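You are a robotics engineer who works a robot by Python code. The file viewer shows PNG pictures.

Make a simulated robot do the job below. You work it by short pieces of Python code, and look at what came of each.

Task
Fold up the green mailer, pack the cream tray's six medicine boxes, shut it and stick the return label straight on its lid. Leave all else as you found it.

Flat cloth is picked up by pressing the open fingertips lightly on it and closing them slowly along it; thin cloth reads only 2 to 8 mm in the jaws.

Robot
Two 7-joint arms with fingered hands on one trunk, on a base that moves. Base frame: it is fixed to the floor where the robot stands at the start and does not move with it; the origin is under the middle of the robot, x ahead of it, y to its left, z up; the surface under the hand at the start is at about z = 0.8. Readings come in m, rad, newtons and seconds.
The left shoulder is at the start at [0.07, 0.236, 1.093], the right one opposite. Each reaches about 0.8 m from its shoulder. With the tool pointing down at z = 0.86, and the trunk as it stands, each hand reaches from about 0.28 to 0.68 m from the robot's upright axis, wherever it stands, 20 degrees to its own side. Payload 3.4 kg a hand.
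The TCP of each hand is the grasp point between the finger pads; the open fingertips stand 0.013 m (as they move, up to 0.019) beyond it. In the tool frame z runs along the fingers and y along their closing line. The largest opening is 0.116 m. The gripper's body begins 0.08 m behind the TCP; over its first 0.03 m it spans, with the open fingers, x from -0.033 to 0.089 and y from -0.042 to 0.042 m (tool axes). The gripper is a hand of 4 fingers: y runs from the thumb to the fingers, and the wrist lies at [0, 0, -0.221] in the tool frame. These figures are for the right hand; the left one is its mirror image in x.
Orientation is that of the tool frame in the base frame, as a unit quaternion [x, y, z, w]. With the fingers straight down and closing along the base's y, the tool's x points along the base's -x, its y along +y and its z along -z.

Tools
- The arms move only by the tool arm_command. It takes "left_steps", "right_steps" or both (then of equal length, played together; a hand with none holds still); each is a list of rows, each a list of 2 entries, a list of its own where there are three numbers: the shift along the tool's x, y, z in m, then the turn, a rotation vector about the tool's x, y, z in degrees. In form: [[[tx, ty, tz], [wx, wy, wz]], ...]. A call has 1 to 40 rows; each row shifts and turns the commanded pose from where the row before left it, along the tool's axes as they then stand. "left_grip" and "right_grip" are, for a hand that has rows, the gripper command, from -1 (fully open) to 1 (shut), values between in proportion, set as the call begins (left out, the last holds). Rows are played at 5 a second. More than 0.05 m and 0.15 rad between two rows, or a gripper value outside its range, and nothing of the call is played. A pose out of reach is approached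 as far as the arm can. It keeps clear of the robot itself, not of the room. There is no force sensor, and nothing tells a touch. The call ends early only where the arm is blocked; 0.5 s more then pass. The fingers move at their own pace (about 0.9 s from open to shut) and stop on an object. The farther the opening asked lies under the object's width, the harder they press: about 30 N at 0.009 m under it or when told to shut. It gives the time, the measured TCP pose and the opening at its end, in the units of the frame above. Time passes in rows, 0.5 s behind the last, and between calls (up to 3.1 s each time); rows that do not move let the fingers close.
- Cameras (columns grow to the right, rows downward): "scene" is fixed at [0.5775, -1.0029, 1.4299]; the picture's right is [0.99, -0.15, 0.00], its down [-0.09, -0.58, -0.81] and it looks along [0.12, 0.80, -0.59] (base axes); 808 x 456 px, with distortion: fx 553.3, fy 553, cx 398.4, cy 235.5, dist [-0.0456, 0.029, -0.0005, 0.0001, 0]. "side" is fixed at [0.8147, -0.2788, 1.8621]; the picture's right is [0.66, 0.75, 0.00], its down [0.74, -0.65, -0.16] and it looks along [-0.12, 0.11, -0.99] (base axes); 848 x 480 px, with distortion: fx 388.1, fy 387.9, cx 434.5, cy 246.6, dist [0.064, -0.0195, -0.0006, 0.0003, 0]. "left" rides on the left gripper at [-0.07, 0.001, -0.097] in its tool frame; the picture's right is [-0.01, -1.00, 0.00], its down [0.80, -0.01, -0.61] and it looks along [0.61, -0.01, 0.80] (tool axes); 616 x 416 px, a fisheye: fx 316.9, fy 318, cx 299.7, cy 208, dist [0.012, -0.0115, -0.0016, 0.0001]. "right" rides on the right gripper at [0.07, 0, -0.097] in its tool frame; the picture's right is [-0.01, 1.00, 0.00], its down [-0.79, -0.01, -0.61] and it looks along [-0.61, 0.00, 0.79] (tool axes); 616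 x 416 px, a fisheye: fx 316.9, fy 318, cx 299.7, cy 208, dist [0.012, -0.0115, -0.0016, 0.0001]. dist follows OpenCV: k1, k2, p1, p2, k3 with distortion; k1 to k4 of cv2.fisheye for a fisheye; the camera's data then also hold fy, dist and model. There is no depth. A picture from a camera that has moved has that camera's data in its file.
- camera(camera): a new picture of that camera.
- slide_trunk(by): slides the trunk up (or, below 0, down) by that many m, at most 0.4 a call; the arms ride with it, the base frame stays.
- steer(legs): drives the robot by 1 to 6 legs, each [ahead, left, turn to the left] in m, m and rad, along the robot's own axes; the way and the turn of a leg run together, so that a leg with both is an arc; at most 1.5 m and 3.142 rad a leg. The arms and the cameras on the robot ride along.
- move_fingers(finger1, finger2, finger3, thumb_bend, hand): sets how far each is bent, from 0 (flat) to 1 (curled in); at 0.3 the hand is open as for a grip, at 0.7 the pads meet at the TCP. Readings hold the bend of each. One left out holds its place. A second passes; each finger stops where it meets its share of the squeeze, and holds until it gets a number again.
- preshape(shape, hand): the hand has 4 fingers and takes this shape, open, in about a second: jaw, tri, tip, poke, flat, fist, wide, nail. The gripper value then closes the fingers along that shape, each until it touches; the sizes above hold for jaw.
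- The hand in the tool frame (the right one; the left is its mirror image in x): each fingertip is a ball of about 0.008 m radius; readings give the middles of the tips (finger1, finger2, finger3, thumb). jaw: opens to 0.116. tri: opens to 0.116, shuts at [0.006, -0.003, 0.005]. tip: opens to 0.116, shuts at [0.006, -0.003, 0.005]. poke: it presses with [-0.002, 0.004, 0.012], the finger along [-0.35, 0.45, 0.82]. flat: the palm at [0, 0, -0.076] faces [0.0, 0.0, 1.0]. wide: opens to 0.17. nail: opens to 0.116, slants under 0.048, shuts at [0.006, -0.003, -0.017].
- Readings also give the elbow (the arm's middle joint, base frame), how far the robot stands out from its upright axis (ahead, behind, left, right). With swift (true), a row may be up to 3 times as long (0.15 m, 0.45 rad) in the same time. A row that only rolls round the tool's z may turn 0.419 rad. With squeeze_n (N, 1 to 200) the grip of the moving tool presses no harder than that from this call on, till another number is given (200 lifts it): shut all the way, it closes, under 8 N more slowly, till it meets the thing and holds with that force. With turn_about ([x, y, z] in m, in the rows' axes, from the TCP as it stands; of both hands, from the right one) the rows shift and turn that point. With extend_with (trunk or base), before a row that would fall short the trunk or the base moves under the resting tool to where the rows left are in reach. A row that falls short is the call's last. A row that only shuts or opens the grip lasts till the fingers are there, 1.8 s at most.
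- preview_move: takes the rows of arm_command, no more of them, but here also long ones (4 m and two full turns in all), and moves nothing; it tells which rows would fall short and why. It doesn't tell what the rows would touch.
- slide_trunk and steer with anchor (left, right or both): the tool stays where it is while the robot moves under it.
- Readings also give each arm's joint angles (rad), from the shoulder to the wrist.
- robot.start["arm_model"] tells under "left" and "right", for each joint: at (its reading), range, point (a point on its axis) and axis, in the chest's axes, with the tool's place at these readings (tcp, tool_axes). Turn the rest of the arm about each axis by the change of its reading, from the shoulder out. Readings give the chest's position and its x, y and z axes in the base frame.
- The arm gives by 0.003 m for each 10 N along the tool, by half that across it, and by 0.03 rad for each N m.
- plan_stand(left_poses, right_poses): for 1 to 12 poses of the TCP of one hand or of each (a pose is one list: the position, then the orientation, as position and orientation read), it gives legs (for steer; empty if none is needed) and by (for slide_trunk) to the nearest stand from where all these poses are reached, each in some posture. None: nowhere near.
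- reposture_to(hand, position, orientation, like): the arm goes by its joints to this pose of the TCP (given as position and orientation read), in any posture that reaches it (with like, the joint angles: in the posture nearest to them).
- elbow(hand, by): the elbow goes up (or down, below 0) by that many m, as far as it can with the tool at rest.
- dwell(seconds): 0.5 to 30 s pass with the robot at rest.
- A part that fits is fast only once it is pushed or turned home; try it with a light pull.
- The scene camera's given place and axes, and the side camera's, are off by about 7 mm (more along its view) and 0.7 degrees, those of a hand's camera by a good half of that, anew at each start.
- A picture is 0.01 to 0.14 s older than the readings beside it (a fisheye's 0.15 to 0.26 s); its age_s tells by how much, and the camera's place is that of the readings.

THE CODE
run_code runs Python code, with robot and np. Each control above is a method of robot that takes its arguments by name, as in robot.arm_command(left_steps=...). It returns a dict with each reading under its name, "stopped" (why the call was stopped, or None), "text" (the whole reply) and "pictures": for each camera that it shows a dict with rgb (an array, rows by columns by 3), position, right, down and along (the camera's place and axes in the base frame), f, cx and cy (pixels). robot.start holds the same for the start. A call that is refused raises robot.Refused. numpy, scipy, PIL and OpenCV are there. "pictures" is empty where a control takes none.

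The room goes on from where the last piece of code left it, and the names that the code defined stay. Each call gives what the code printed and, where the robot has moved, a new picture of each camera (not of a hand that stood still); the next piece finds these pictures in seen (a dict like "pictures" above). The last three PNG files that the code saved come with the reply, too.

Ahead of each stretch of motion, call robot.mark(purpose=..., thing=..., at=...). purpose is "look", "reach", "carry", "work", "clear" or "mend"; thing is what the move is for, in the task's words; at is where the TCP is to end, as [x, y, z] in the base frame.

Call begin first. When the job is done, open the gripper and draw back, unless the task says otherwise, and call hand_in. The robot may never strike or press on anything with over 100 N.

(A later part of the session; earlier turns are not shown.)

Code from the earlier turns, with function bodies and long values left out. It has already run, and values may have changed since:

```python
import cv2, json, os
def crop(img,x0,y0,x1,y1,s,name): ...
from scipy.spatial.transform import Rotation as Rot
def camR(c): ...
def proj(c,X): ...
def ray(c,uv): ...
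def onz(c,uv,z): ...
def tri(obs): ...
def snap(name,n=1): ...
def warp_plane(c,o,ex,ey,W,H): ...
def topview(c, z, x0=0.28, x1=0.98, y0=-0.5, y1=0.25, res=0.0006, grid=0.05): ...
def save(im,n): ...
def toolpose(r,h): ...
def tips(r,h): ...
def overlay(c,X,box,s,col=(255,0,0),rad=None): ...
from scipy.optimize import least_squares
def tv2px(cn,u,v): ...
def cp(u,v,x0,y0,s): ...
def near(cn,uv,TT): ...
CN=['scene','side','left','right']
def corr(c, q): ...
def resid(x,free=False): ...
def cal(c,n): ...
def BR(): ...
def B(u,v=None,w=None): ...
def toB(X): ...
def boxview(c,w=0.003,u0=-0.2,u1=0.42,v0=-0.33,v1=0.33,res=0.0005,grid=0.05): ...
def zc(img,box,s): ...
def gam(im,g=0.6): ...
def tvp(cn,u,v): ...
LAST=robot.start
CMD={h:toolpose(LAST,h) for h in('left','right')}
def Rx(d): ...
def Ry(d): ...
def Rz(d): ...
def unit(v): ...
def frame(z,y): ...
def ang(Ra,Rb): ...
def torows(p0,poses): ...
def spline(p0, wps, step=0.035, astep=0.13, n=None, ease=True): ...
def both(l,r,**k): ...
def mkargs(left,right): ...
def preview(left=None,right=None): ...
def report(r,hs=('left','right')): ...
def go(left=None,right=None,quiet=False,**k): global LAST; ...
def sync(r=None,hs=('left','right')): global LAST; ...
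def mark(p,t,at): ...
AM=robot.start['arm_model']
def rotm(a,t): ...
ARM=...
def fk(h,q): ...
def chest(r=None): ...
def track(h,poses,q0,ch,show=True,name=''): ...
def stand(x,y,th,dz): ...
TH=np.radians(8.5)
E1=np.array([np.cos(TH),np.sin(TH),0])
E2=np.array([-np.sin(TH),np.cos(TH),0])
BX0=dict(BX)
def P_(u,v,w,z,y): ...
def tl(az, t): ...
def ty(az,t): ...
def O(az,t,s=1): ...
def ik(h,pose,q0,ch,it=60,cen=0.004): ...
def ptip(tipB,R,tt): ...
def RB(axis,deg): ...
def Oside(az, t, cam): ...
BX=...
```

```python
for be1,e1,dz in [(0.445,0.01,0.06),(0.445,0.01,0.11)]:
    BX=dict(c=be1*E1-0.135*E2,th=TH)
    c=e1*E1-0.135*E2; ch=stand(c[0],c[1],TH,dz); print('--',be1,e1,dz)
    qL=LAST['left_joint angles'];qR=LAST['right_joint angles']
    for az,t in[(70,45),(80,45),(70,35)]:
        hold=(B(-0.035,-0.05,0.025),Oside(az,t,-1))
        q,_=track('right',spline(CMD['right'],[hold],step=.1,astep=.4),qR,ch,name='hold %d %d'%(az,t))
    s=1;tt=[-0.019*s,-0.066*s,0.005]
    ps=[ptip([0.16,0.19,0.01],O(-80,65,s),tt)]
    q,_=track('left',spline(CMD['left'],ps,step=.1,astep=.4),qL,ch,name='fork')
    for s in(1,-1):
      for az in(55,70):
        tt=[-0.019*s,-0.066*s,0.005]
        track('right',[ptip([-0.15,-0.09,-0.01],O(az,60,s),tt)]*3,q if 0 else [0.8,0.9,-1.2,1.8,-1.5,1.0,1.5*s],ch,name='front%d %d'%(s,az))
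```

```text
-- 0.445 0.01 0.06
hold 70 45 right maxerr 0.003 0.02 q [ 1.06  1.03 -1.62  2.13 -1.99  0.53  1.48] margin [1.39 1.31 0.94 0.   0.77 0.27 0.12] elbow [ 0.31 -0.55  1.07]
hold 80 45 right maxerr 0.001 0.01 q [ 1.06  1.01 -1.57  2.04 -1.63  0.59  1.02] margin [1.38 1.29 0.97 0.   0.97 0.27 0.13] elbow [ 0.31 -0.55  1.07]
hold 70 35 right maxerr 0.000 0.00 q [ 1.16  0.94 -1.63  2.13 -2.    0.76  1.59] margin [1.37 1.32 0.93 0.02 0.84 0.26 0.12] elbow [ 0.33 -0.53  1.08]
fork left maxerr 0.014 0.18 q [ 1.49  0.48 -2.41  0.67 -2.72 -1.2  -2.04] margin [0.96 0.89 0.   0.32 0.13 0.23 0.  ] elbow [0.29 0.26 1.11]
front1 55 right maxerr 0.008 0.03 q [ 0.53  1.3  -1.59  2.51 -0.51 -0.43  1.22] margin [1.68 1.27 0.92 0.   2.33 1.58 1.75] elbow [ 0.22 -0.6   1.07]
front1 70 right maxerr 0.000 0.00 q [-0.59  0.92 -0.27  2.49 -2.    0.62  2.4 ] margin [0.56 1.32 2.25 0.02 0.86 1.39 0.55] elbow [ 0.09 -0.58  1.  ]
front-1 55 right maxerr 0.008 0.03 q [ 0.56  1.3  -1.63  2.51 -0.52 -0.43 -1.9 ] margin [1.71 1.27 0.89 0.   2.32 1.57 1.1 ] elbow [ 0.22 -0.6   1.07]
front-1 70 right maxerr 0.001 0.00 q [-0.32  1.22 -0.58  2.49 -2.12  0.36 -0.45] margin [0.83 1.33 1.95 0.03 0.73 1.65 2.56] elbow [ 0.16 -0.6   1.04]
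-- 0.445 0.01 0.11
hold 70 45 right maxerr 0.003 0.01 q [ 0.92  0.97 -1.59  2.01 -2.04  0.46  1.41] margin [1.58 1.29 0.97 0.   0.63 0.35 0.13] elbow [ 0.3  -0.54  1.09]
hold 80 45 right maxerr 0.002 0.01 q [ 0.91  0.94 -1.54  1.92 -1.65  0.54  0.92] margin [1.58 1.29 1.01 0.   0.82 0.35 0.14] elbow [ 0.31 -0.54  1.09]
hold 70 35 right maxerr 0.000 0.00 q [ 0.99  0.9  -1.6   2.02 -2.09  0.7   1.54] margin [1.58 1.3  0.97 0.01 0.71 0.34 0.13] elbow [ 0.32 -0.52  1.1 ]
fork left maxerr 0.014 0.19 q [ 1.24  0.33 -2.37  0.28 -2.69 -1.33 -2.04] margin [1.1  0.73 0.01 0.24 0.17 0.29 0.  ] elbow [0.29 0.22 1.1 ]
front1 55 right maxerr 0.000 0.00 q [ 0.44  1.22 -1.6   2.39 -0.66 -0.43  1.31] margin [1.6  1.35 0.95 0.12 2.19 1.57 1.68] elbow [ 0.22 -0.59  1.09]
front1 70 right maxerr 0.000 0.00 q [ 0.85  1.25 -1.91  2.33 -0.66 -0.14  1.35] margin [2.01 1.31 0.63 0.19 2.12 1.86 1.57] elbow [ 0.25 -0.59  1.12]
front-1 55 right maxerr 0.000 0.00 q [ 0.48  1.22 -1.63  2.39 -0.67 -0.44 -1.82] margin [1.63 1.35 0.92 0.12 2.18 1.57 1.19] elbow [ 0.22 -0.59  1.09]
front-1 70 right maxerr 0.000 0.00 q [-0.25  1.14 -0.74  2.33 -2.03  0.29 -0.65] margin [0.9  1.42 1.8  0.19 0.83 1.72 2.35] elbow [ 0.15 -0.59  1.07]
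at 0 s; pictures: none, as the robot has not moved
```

```python
BXN=dict(c=0.445*E1-0.135*E2,th=TH)
BX=dict(BX0)
mark('reach','green mailer',B(-0.045,-0.005,0.03))
r=robot.steer(legs=[[0.019,-0.135,0.152]]); print(r['stopped'],r['robot x, y, heading'])
r=robot.slide_trunk(by=0.1); sync(r); report(r); print(r['chest position'],r['stands out'])
def grip(w): return float(np.clip(1-2*w/0.116,-1,1))
def holdR(dw):
    R=Oside(65,42,-1); return ptip([-0.045,-0.005,0.010+dw],R,[0.019,0,0.005])
ps=spline(CMD['right'],[holdR(0.10),holdR(0.025)])
print(len(ps)); preview(right=ps)
track('right',ps,LAST['right_joint angles'],chest());
```

```text
None [0.0262, -0.1324, 0.155]
left at [ 0.4366 -0.0664  1.1966] box [-0.0683  0.0467  0.3966] err mm [0. 0. 0.] deg 0.0 w 0.1161 q [ 1.87  0.2  -1.2   1.46 -1.3   2.01 -0.2 ]
right at [ 0.4375 -0.3756  1.1181] box [-0.1653 -0.2469  0.3181] err mm [0. 0. 0.] deg 0.0 w 0.116 q [ 1.56  1.3  -1.04  2.11 -1.29  2.01  2.44]
[0.033, -0.1329, 1.1921] [0.507, 0.263, 0.333, 0.565]
15
every row is in reach
right fingertips at the last pose, as now bent (base frame): [[0.407, -0.101, 0.837], [0.41, -0.072, 0.862], [0.541, -0.087, 0.862], [0.538, -0.115, 0.837]]
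 right maxerr 0.000 0.00 q [ 1.16  0.85 -1.65  1.89 -1.72  0.58  1.22] margin [1.1  1.26 0.91 0.34 1.14 0.1  0.58] elbow [ 0.35 -0.51  1.11]
at 4 s; pictures: scene, right, left, side
```

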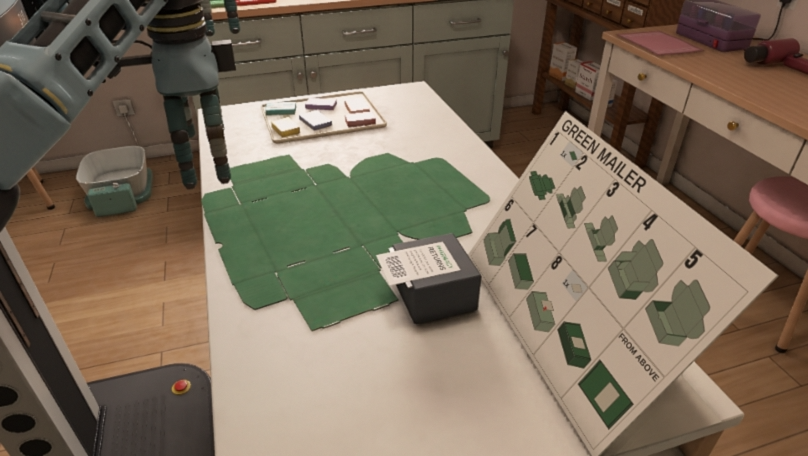

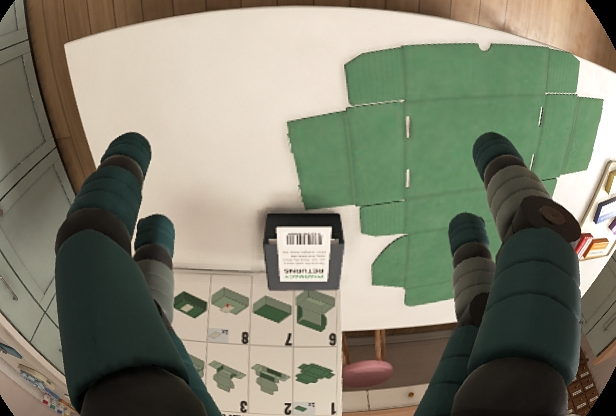

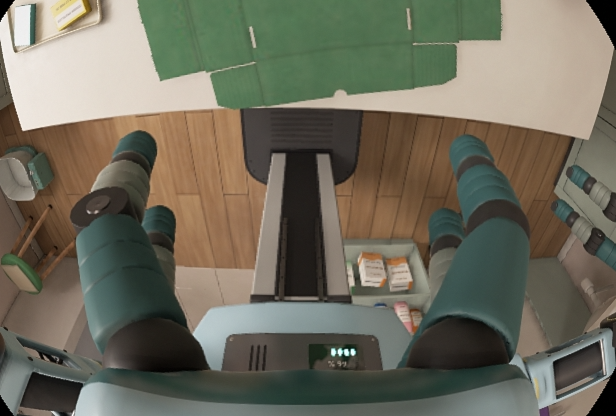

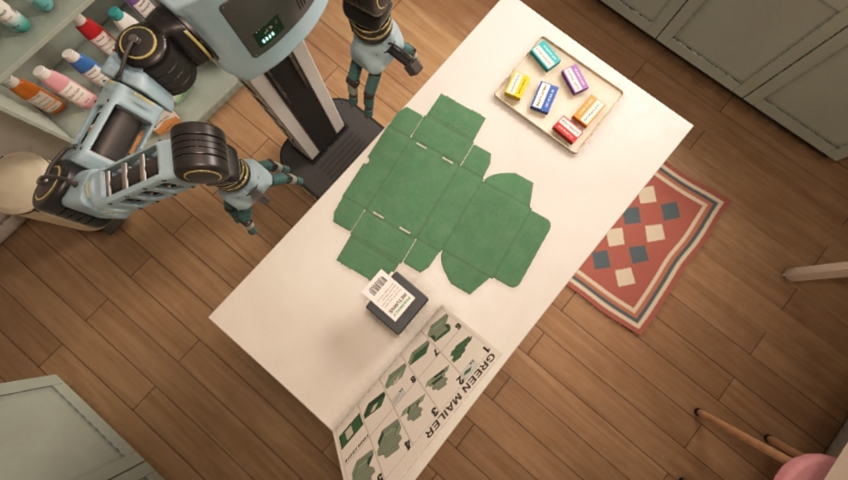

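```python
psR=[holdR(0.10),holdR(0.022)]
BX=dict(BXN)
ttL=np.array([-0.019,-0.066,0.005])
endL=ptip([0.165,0.215,0.06],O(-82,65,1),ttL)
midL=(B(0.05,0.17,0.27),Rz(98)@Rot.from_rotvec([0,0,0]).as_matrix()@CMD['left'][1])
midL=(midL[0],RB('x',-30)@midL[1])
l,rr=both([midL,endL],psR)
BX=dict(BX0)
print(len(l)); preview(l,rr)
track('left',l,LAST['left_joint angles'],chest());
```

```text
28
every row is in reach
left fingertips at the last pose, as now bent (base frame): [[0.605, 0.118, 0.98], [0.642, 0.128, 0.98], [0.626, 0.182, 0.861], [0.59, 0.171, 0.861]]
right fingertips at the last pose, as now bent (base frame): [[0.407, -0.1, 0.834], [0.41, -0.072, 0.859], [0.541, -0.087, 0.86], [0.538, -0.115, 0.834]]
 left maxerr 0.000 0.00 q [ 1.24  0.5  -1.54  0.44 -0.41  1.38  1.31] margin [0.77 0.68 0.72 0.41 1.76 0.17 1.69] elbow [0.28 0.25 1.11]
at 4 s; pictures: scene, side
```

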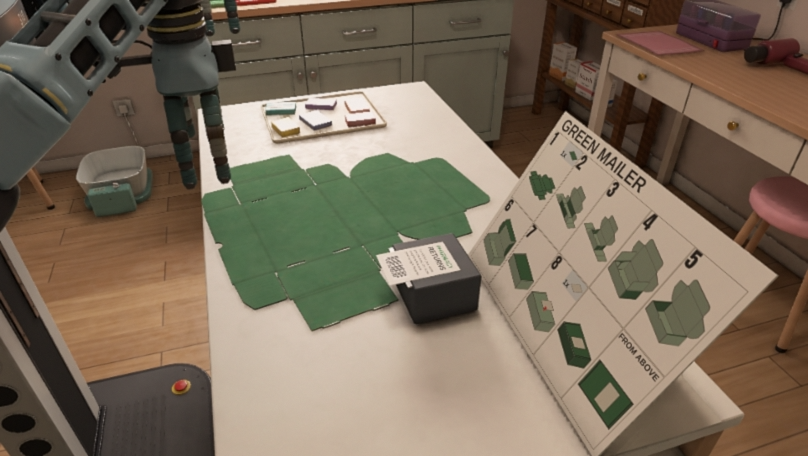

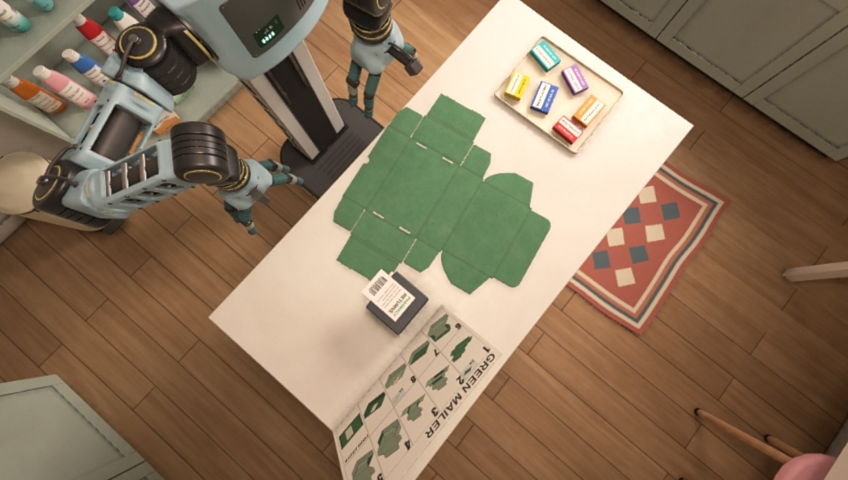

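```python
S1={k:snap(k,3) for k in ['left','right']}
mark('reach','green mailer',rr[-1][0])
r=go(l,rr,right_grip=grip(0.08))
print(r['right_fingertips'],r['right_bend']); print(np.round(toB(tips(r,'right')),4)); print(r['left_elbow'],r['right_elbow'],r['chest position'])
```

```text
left at [0.6175 0.154  0.9218] box [0.173  0.1985 0.1218] err mm [ 1.7  1.3 -0.1] deg 0.3 w 0.1161 q [ 1.22  0.53 -1.44  0.49 -0.5   1.37  1.33]
right at [ 0.4737 -0.098   0.8507] box [-0.0431  0.005   0.0507] err mm [-2.7  0.2  2.3] deg 0.1 w 0.0791 q [ 0.89  0.85 -1.34  1.91 -1.83  0.74  1.18]
[[0.0191, 0.048, 0.0044], [-0.0188, 0.0481, 0.0038], [-0.0184, -0.0484, 0.0044], [0.0189, -0.048, 0.0047]] [0.43, 0.43, 0.43, 0.43]
[[-0.0914  0.015   0.0347]
 [-0.0798  0.0402  0.0605]
 [ 0.0078 -0.0003  0.0597]
 [-0.0042 -0.0251  0.0345]]
[0.2759, 0.2578, 1.1107] [0.3221, -0.5134, 1.0695] [0.0325, -0.1315, 1.194]
at 11 s; pictures: scene, right, left, side
```

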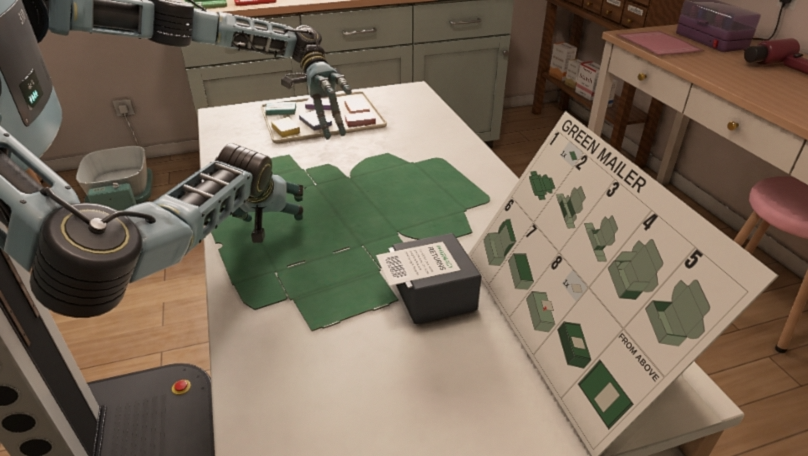

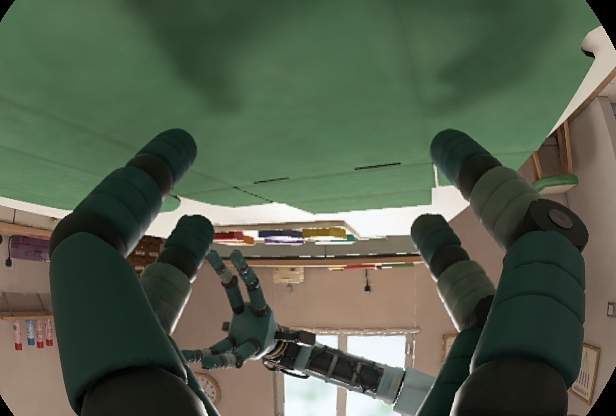

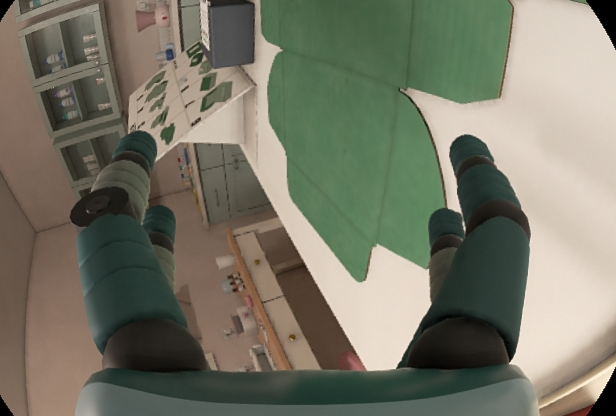

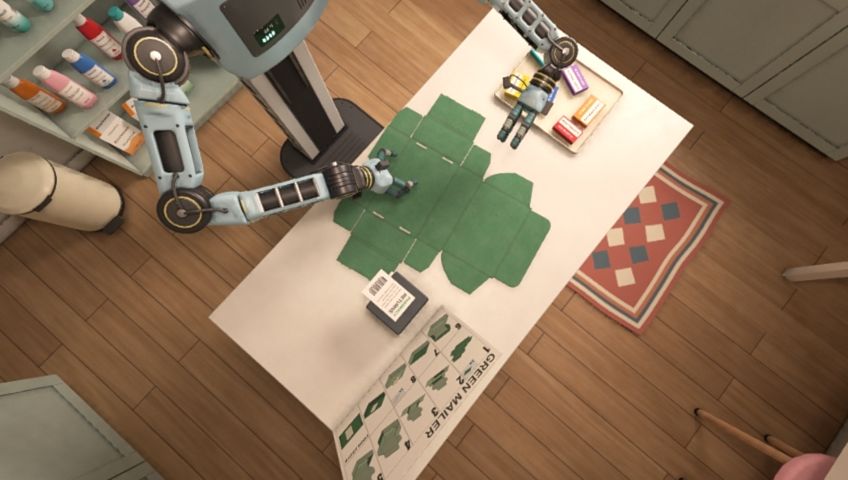

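```python
sync()
HU,HV,HW=0.0808,0.1245,0.0795
def panels(a=None):
    # returns dict name -> polygon (box frame), angles in degrees
    a=a or {}; g=lambda k:a.get(k,0.0); t=0.002; out={}
    def T(R,p): M=np.eye(4);M[:3,:3]=R;M[:3,3]=p;return M
    def ap(M,P): P=np.c_[np.array(P,float),np.zeros(len(P))]; return P@M[:3,:3].T+M[:3,3]
    M0=T(np.eye(3),[0,0,t]); out['base']=ap(M0,[(-HU,-HV),(HU,-HV),(HU,HV),(-HU,HV)])
    for s in(1,-1):
        for su in(1,-1): out['slot%d%d'%(s,su)]=ap(M0,[(su*.026,s*.1165),(su*.061,s*.1165),(su*.061,s*.1215),(su*.026,s*.1215)])
    for nm,su in(('F',-1),('B',1)):
        M=M0@T(Ry(-su*g(nm)),[su*HU,0,0]); out[nm]=ap(M,[(0,-.1225),(su*HW,-.1225),(su*HW,.1225),(0,.1225)])
        for sn,s in(('L',1),('R',-1)):
            E=M@T(Rx(s*g('e'+nm+sn)),[0,s*.1225,0]); out['e'+nm+sn]=ap(E,[(su*.005,0),(su*.005,s*.0775),(su*.060,s*.0775),(su*.073,s*.053),(su*.077,0)])
        if nm=='B':
            Ld=M@T(Ry(-g('lid')),[HW,0,0]); out['lid']=ap(Ld,[(0,-.114),(.1585,-.114),(.1585,.114),(0,.114)])
            for sn,s in(('L',1),('R',-1)):
                E=Ld@T(Rx(s*g('w'+sn)),[0,s*.114,0]); out['w'+sn]=ap(E,[(.004,0),(.006,s*.012),(.016,s*.029),(.034,s*.046),(.070,s*.069),(.127,s*.069),(.151,0)])
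            E=Ld@T(Ry(-g('tuck')),[.1585,0,0]); out['tuck']=ap(E,[(0,-.109),(.055,-.109),(.067,-.103),(.072,-.09),(.072,.09),(.067,.103),(.055,.109),(0,.109)])
    for sn,s in(('L',1),('R',-1)):
        M=M0@T(Rx(s*g('o'+sn)),[0,s*HV,0]); out['o'+sn]=ap(M,[(-.081,0),(-.081,s*HW),(.081,s*HW),(.081,0)])
        M=M@T(Rx(s*g('i'+sn)/2),[0,s*HW,0])@T(Rx(s*g('i'+sn)/2),[0,s*.006,0]); out['i'+sn]=ap(M,[(-.078,0),(-.075,s*.077),(.075,s*.077),(.078,0)])
    return out
def draw(c,a=None,box=None,s=2,extra=None,only=None,g=1.0):
    H,W=c['rgb'].shape[:2]; x0,y0,x1,y1=box or (0,0,W,H)
    im=gam(zc(c['rgb'],(x0,y0,x1,y1),s),g).copy()
    if a is not None:
      for n,P in panels(a).items():
        if only and n not in only: continue
        for i in range(len(P)):
            X=B(np.linspace(P[i],P[(i+1)%len(P)],12))
            if (((X-c['position'])@c['along'])<0.005).any(): continue
            uv=(proj(c,X)-[x0,y0]+.5)*s-.5
            if np.abs(uv).max()<2e4: cv2.polylines(im,[np.round(uv*8).astype(np.int32)],False,(255,40,40),1,cv2.LINE_AA,3)
    if extra is not None:
        for x in np.asarray(extra).reshape(-1,3):
            uv=(proj(c,x)-[x0,y0]+.5)*s-.5
            if np.abs(uv).max()<1e4: cv2.circle(im,tuple(int(round(q)) for q in uv),max(2,int(.008/np.linalg.norm(x-c['position'])*c['f']*s)),(255,255,0),1,cv2.LINE_AA)
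    return im
def cam(n,k=2): return cal(snap(n,k),n)
K2={n:cam(n,4) for n in CN}
save(draw(K2['right'],{},(0,0,616,300),2.6,tips(LAST,'right')),'a.png')
save(draw(K2['left'],{},(200,0,616,320),3.5,tips(LAST,'left')),'b.png')
save(np.vstack([draw(cal(S1['left'],'left'),{},(100,0,550,130),3.5),draw(cal(S1['right'],'right'),{},(166,20,616,320),3.5)]),'c.png')
```

```text
at 11 s; pictures: a.png, b.png, c.png
```

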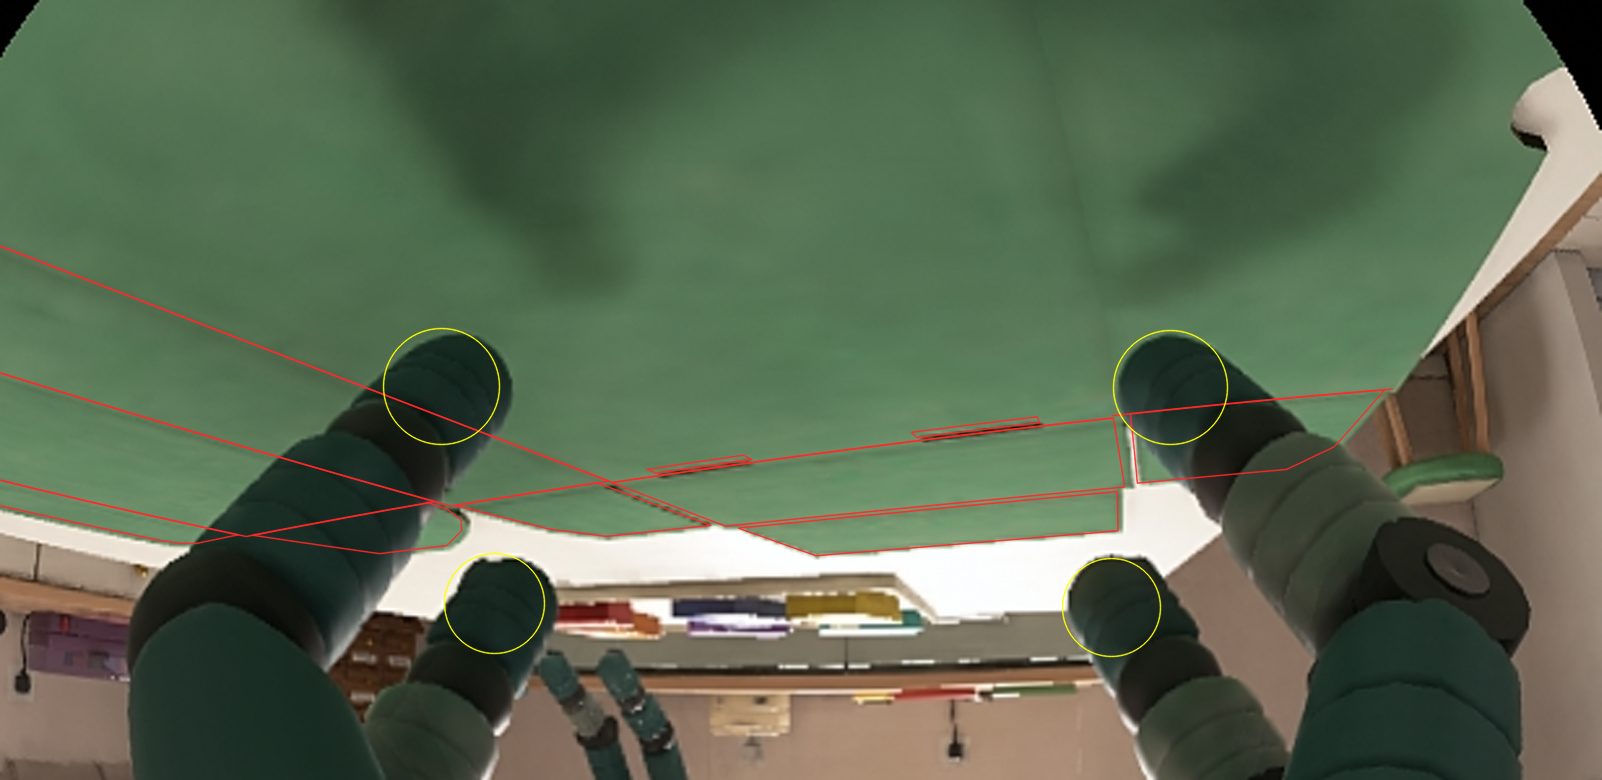

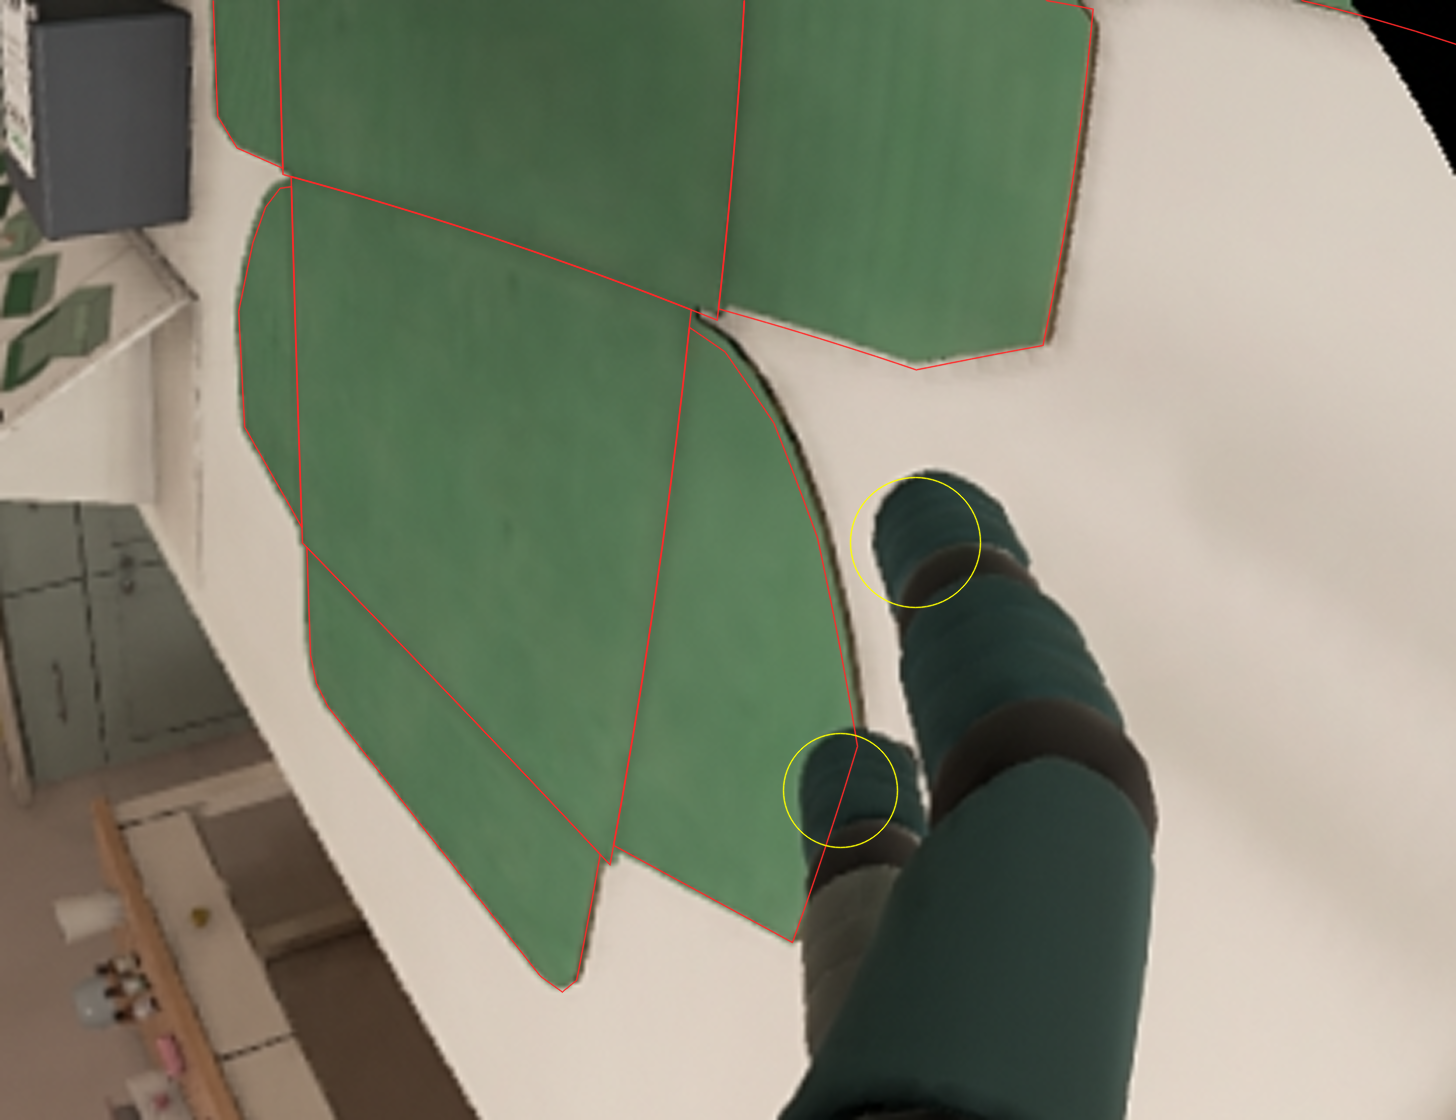

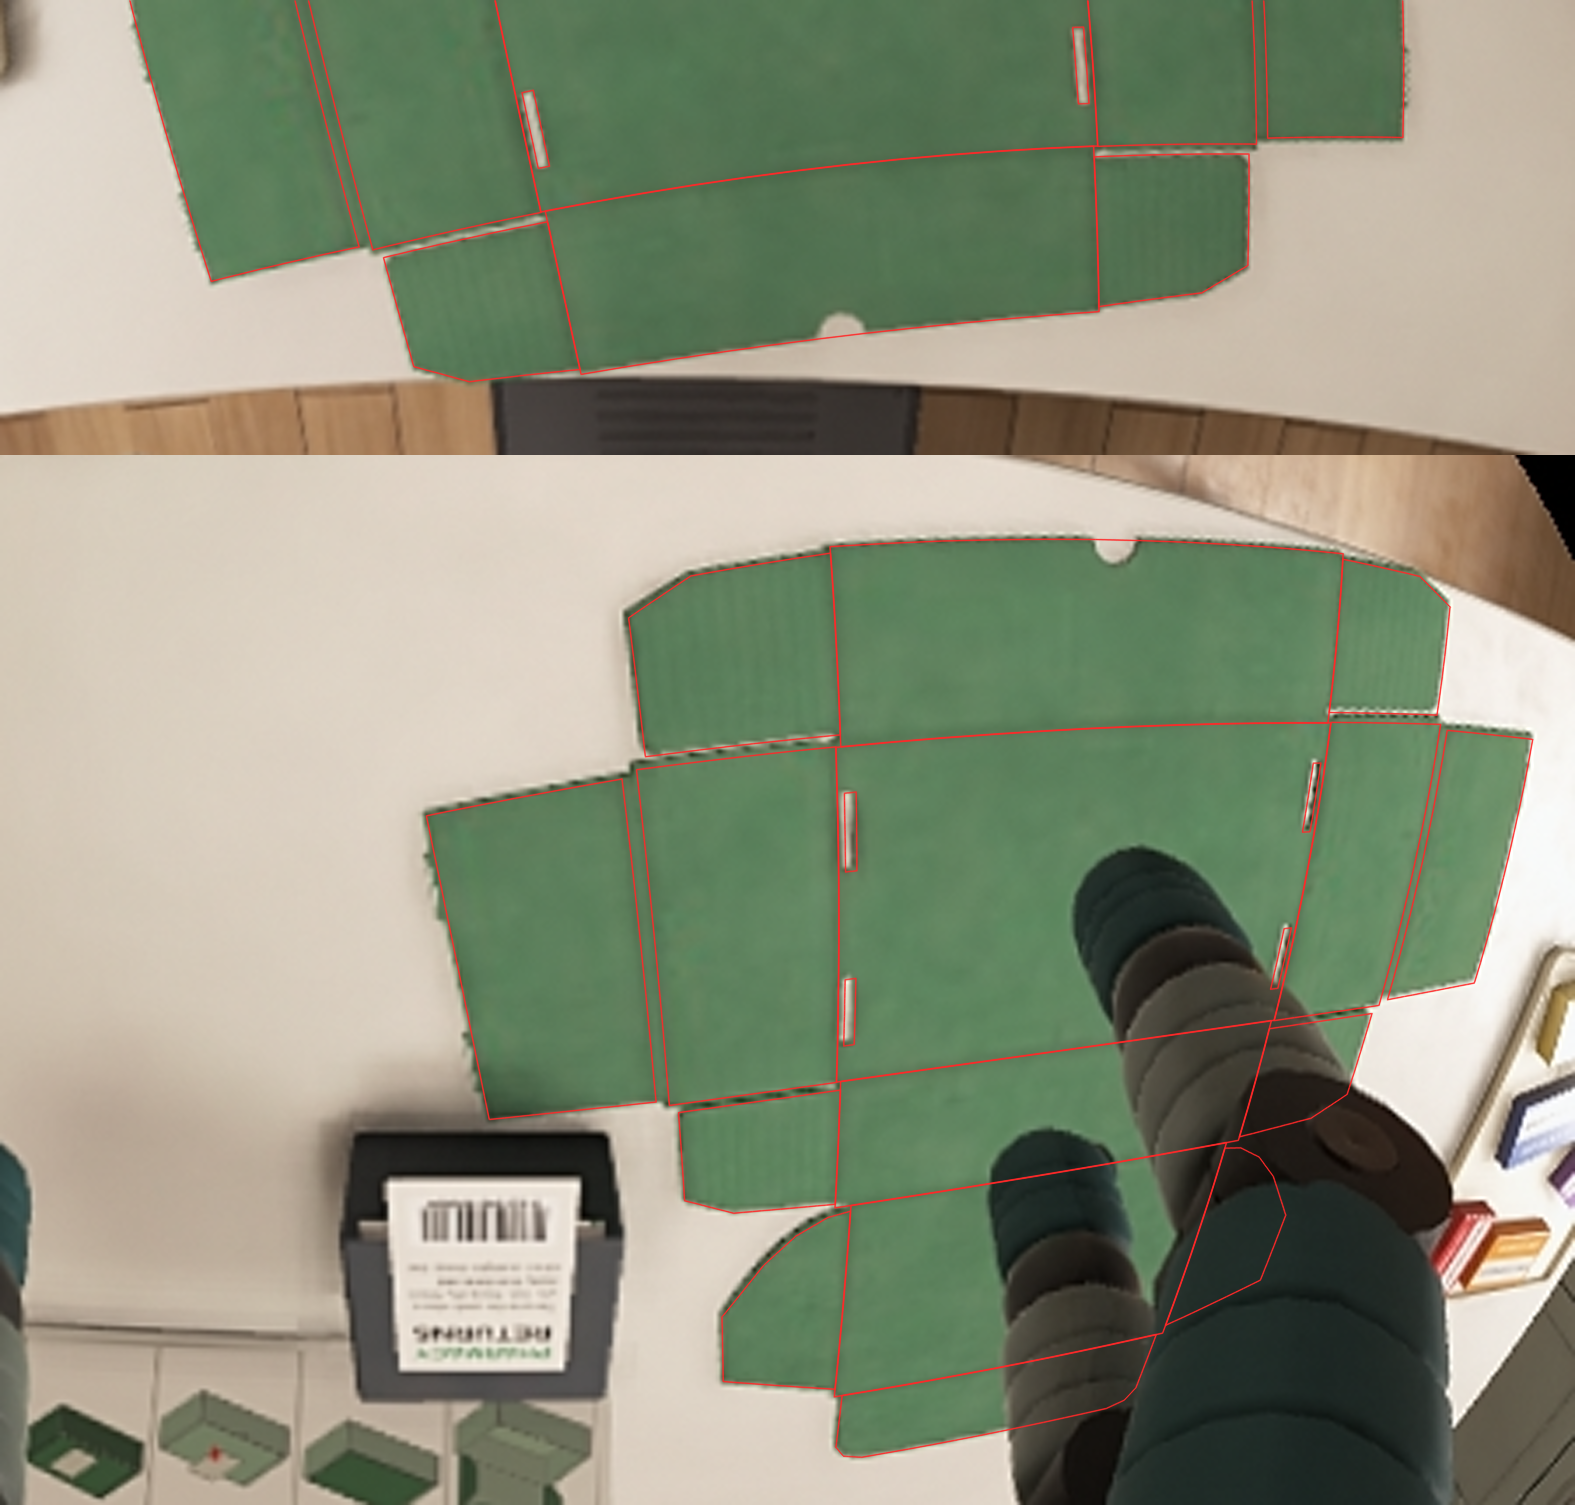

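```python
mark('reach','green mailer',holdR(0)[0])
r=go(right=[holdR(0.012),holdR(0.004),holdR(-0.001),holdR(-0.003)])
print(r['right_fingertips']); print(np.round(toB(tips(r,'right')),4))
```

```text
right at [ 0.4764 -0.096   0.8271] box [-0.0399  0.0061  0.0271] err mm [0.5 1.3 3.7] deg 0.2 w 0.0783 q [ 0.85  0.82 -1.36  1.84 -1.83  0.7   1.13]
[[0.0191, 0.048, 0.0044], [-0.0188, 0.0481, 0.0038], [-0.0184, -0.0484, 0.0044], [0.0179, -0.0474, 0.0055]]
[[-0.0881  0.0163  0.011 ]
 [-0.0765  0.0414  0.0369]
 [ 0.0109  0.0005  0.0362]
 [-0.0011 -0.0228  0.011 ]]
at 12 s; pictures: scene, right, side
```

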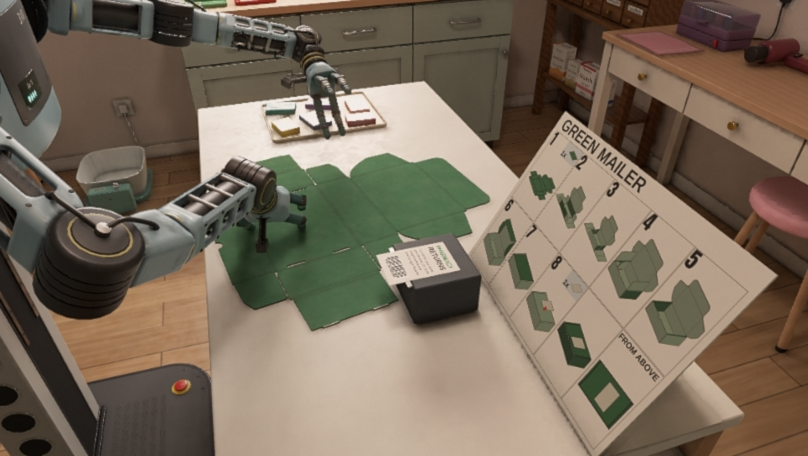

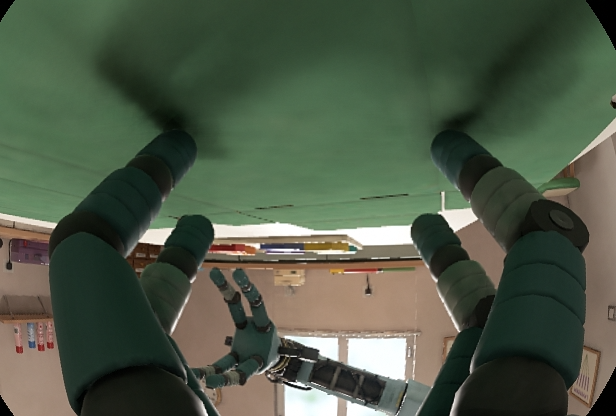

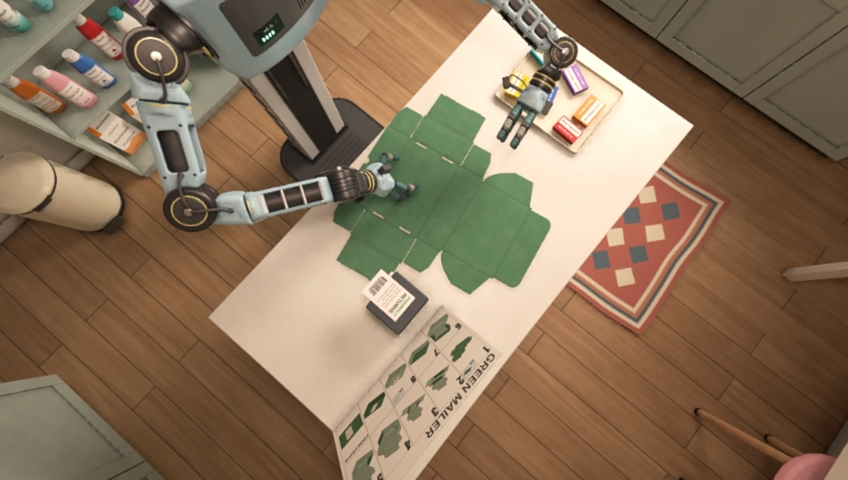

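```python
BX=dict(BXN)
tgt=holdR(-0.002)
mark('carry','green mailer',tgt[0])
ps=spline(CMD['right'],[tgt],step=0.012,astep=0.04); print(len(ps))
r=go(right=ps); print(np.round(toB(tips(r,'right')),4))
K={n:cam(n,3) for n in CN}
save(draw(K['side'],{},(290,60,580,330),4),'a.png');save(draw(K['left'],{},(200,0,616,320),3,tips(LAST,'left')),'b.png')
```

```text
7
right at [ 0.4205 -0.0688  0.8264] box [-0.0393  0.0048  0.0264] err mm [1.2 0.  2. ] deg 0.2 w 0.0807 q [ 0.7   0.78 -1.35  2.07 -2.4   0.77  1.73]
[[-0.0906  0.0168  0.0096]
 [-0.076   0.0401  0.036 ]
 [ 0.0116 -0.0005  0.0355]
 [-0.0003 -0.0239  0.0105]]
at 14 s; pictures: scene, right, side, a.png, b.png
```

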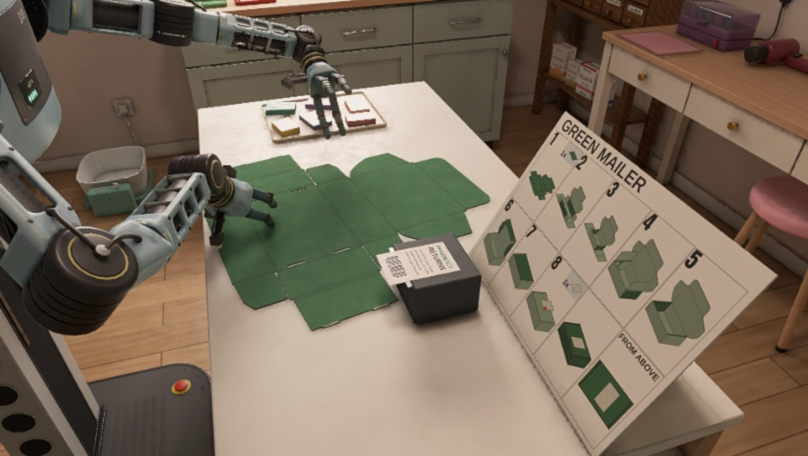

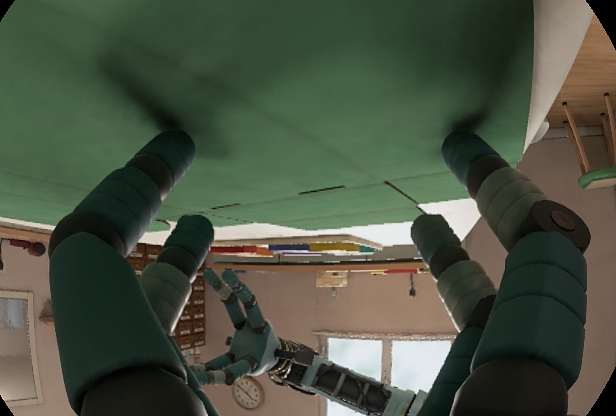

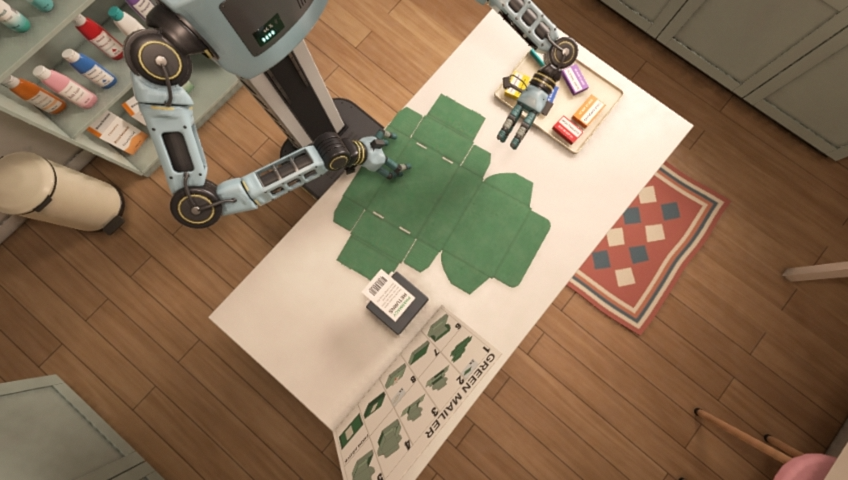

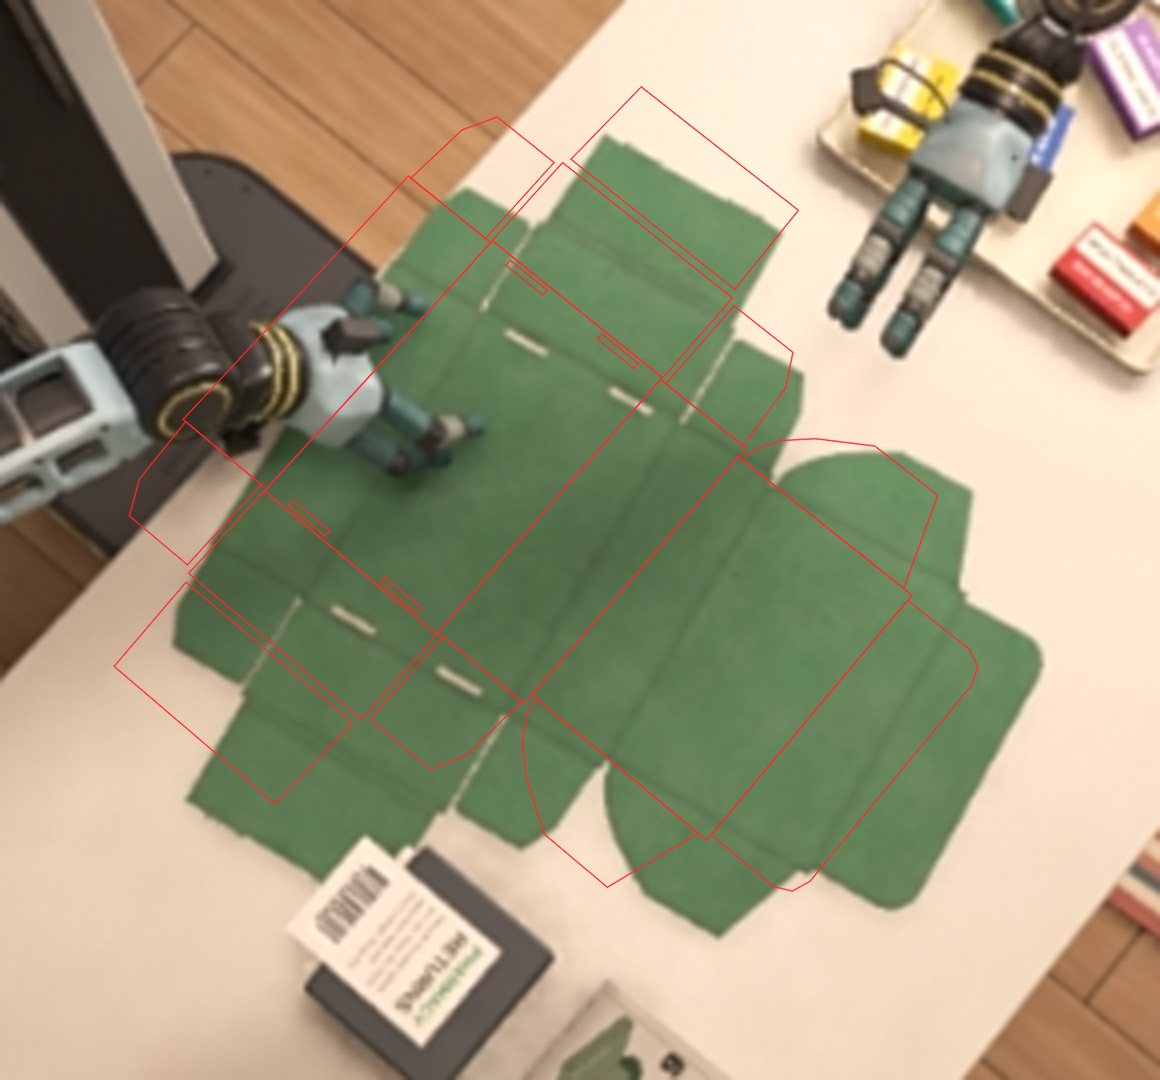

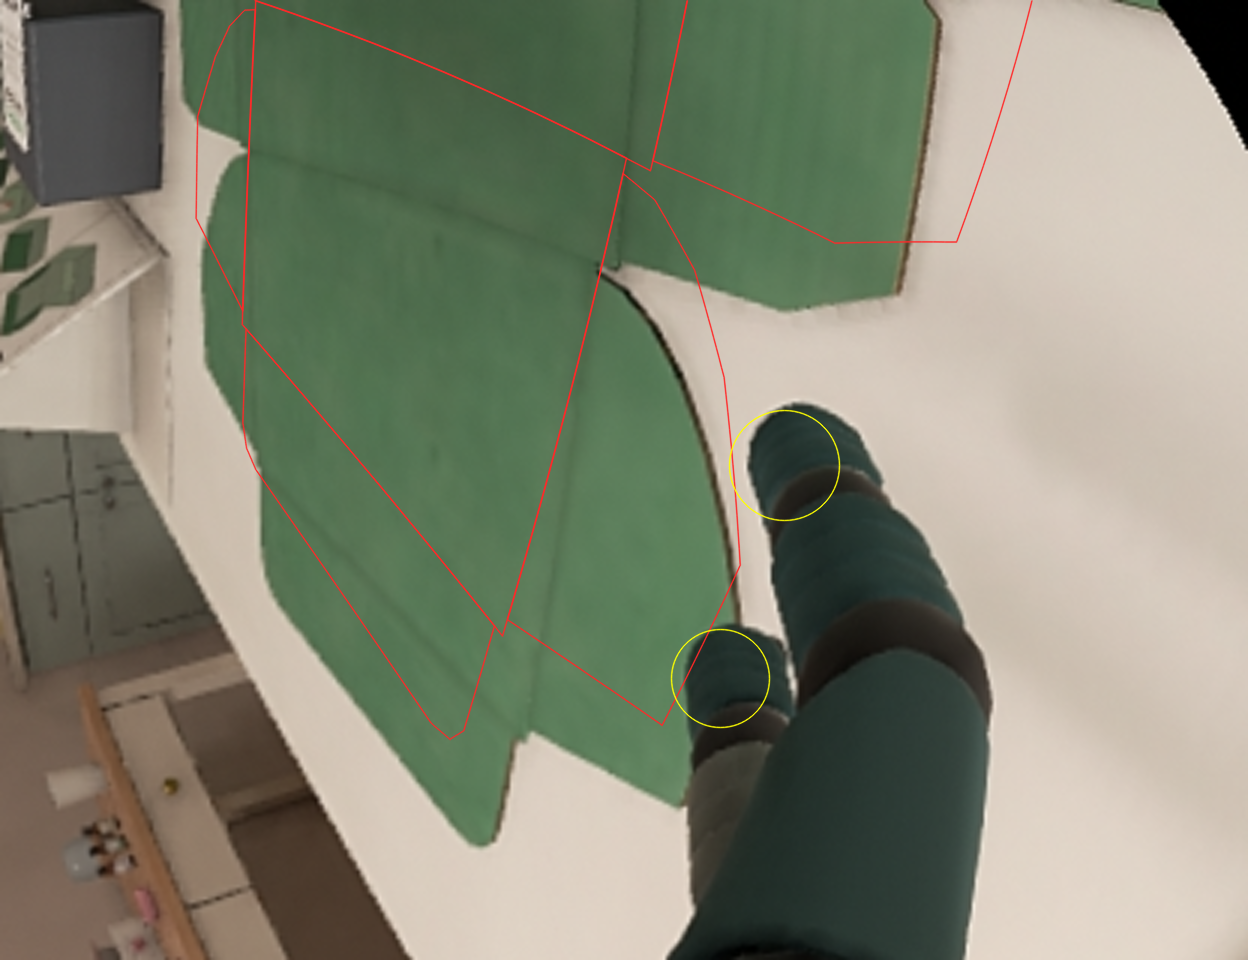

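```python
cur=CMD['right']
BX=dict(BX0); ZT=0.801
def holdR(dw):
    R=Oside(65,42,-1); return ptip([-0.045,0.0,0.010+dw],R,[0.019,0,0.005])
up=(cur[0]+[0,0,0.008],cur[1])
RF=O(-93,68,1)
l,rr=both([ptip([0.165,0.2,0.035],RF,ttL),ptip([0.165,0.19,0.018],RF,ttL)],[up,holdR(0.008)],step=0.02)
rr+= [holdR(0.001),holdR(-0.003)]; l+=[ptip([0.165,0.187,0.012],RF,ttL),ptip([0.165,0.185,0.0085],RF,ttL)]
preview(l,rr)
mark('mend','green mailer',rr[-1][0])
r=go(l,rr); print(np.round(toB(tips(r,'right')),4)); print(np.round(toB(tips(r,'left')),4),r['left_fingertips'])
K={n:cam(n,3) for n in CN}
save(draw(K['left'],{},(300,0,616,320),4,tips(LAST,'left')),'b.png')
```

```text
left hand would fall short: row 2, 3, 4, 6 (row 2: the arm is stretched; short by 0.013 m and 0.017 rad; the last pose is in reach with the trunk moved by -0.1 m; with extend_with the robot looks for a place from which the rows are in reach)
left fingertips at the last pose, as now bent (base frame): [[0.625, 0.091, 0.933], [0.661, 0.101, 0.933], [0.648, 0.148, 0.811], [0.612, 0.138, 0.811]]
right fingertips at the last pose, as now bent (base frame): [[0.422, -0.097, 0.808], [0.429, -0.07, 0.834], [0.524, -0.081, 0.834], [0.521, -0.107, 0.809]]
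left at [0.6209 0.1506 0.9178] box [0.1752 0.1942 0.1168] err mm [-7.7 30.3 45.2] deg 2.2 w 0.1161 q [ 1.22  0.38 -1.46  0.21 -0.46  1.48  1.25]
right at [ 0.4256 -0.0698  0.8343] box [-0.0798  0.047   0.0333] err mm [-39.4  37.2   9.9] deg 6.7 w 0.0788 q [ 0.76  0.8  -1.36  2.05 -2.28  0.75  1.62]
[[-0.1278  0.0629  0.0175]
 [-0.1121  0.0864  0.0429]
 [-0.0299  0.0358  0.0423]
 [-0.0456  0.0139  0.0178]]
[[0.1551 0.1639 0.1745]
 [0.193  0.1625 0.1755]
 [0.1948 0.2163 0.0551]
 [0.1577 0.2169 0.0547]] [[-0.0188, 0.0654, 0.0049], [0.0192, 0.0662, 0.0046], [0.0186, -0.0657, 0.0043], [-0.0185, -0.0656, 0.005]]
at 15 s; pictures: scene, right, left, side, b.png
```

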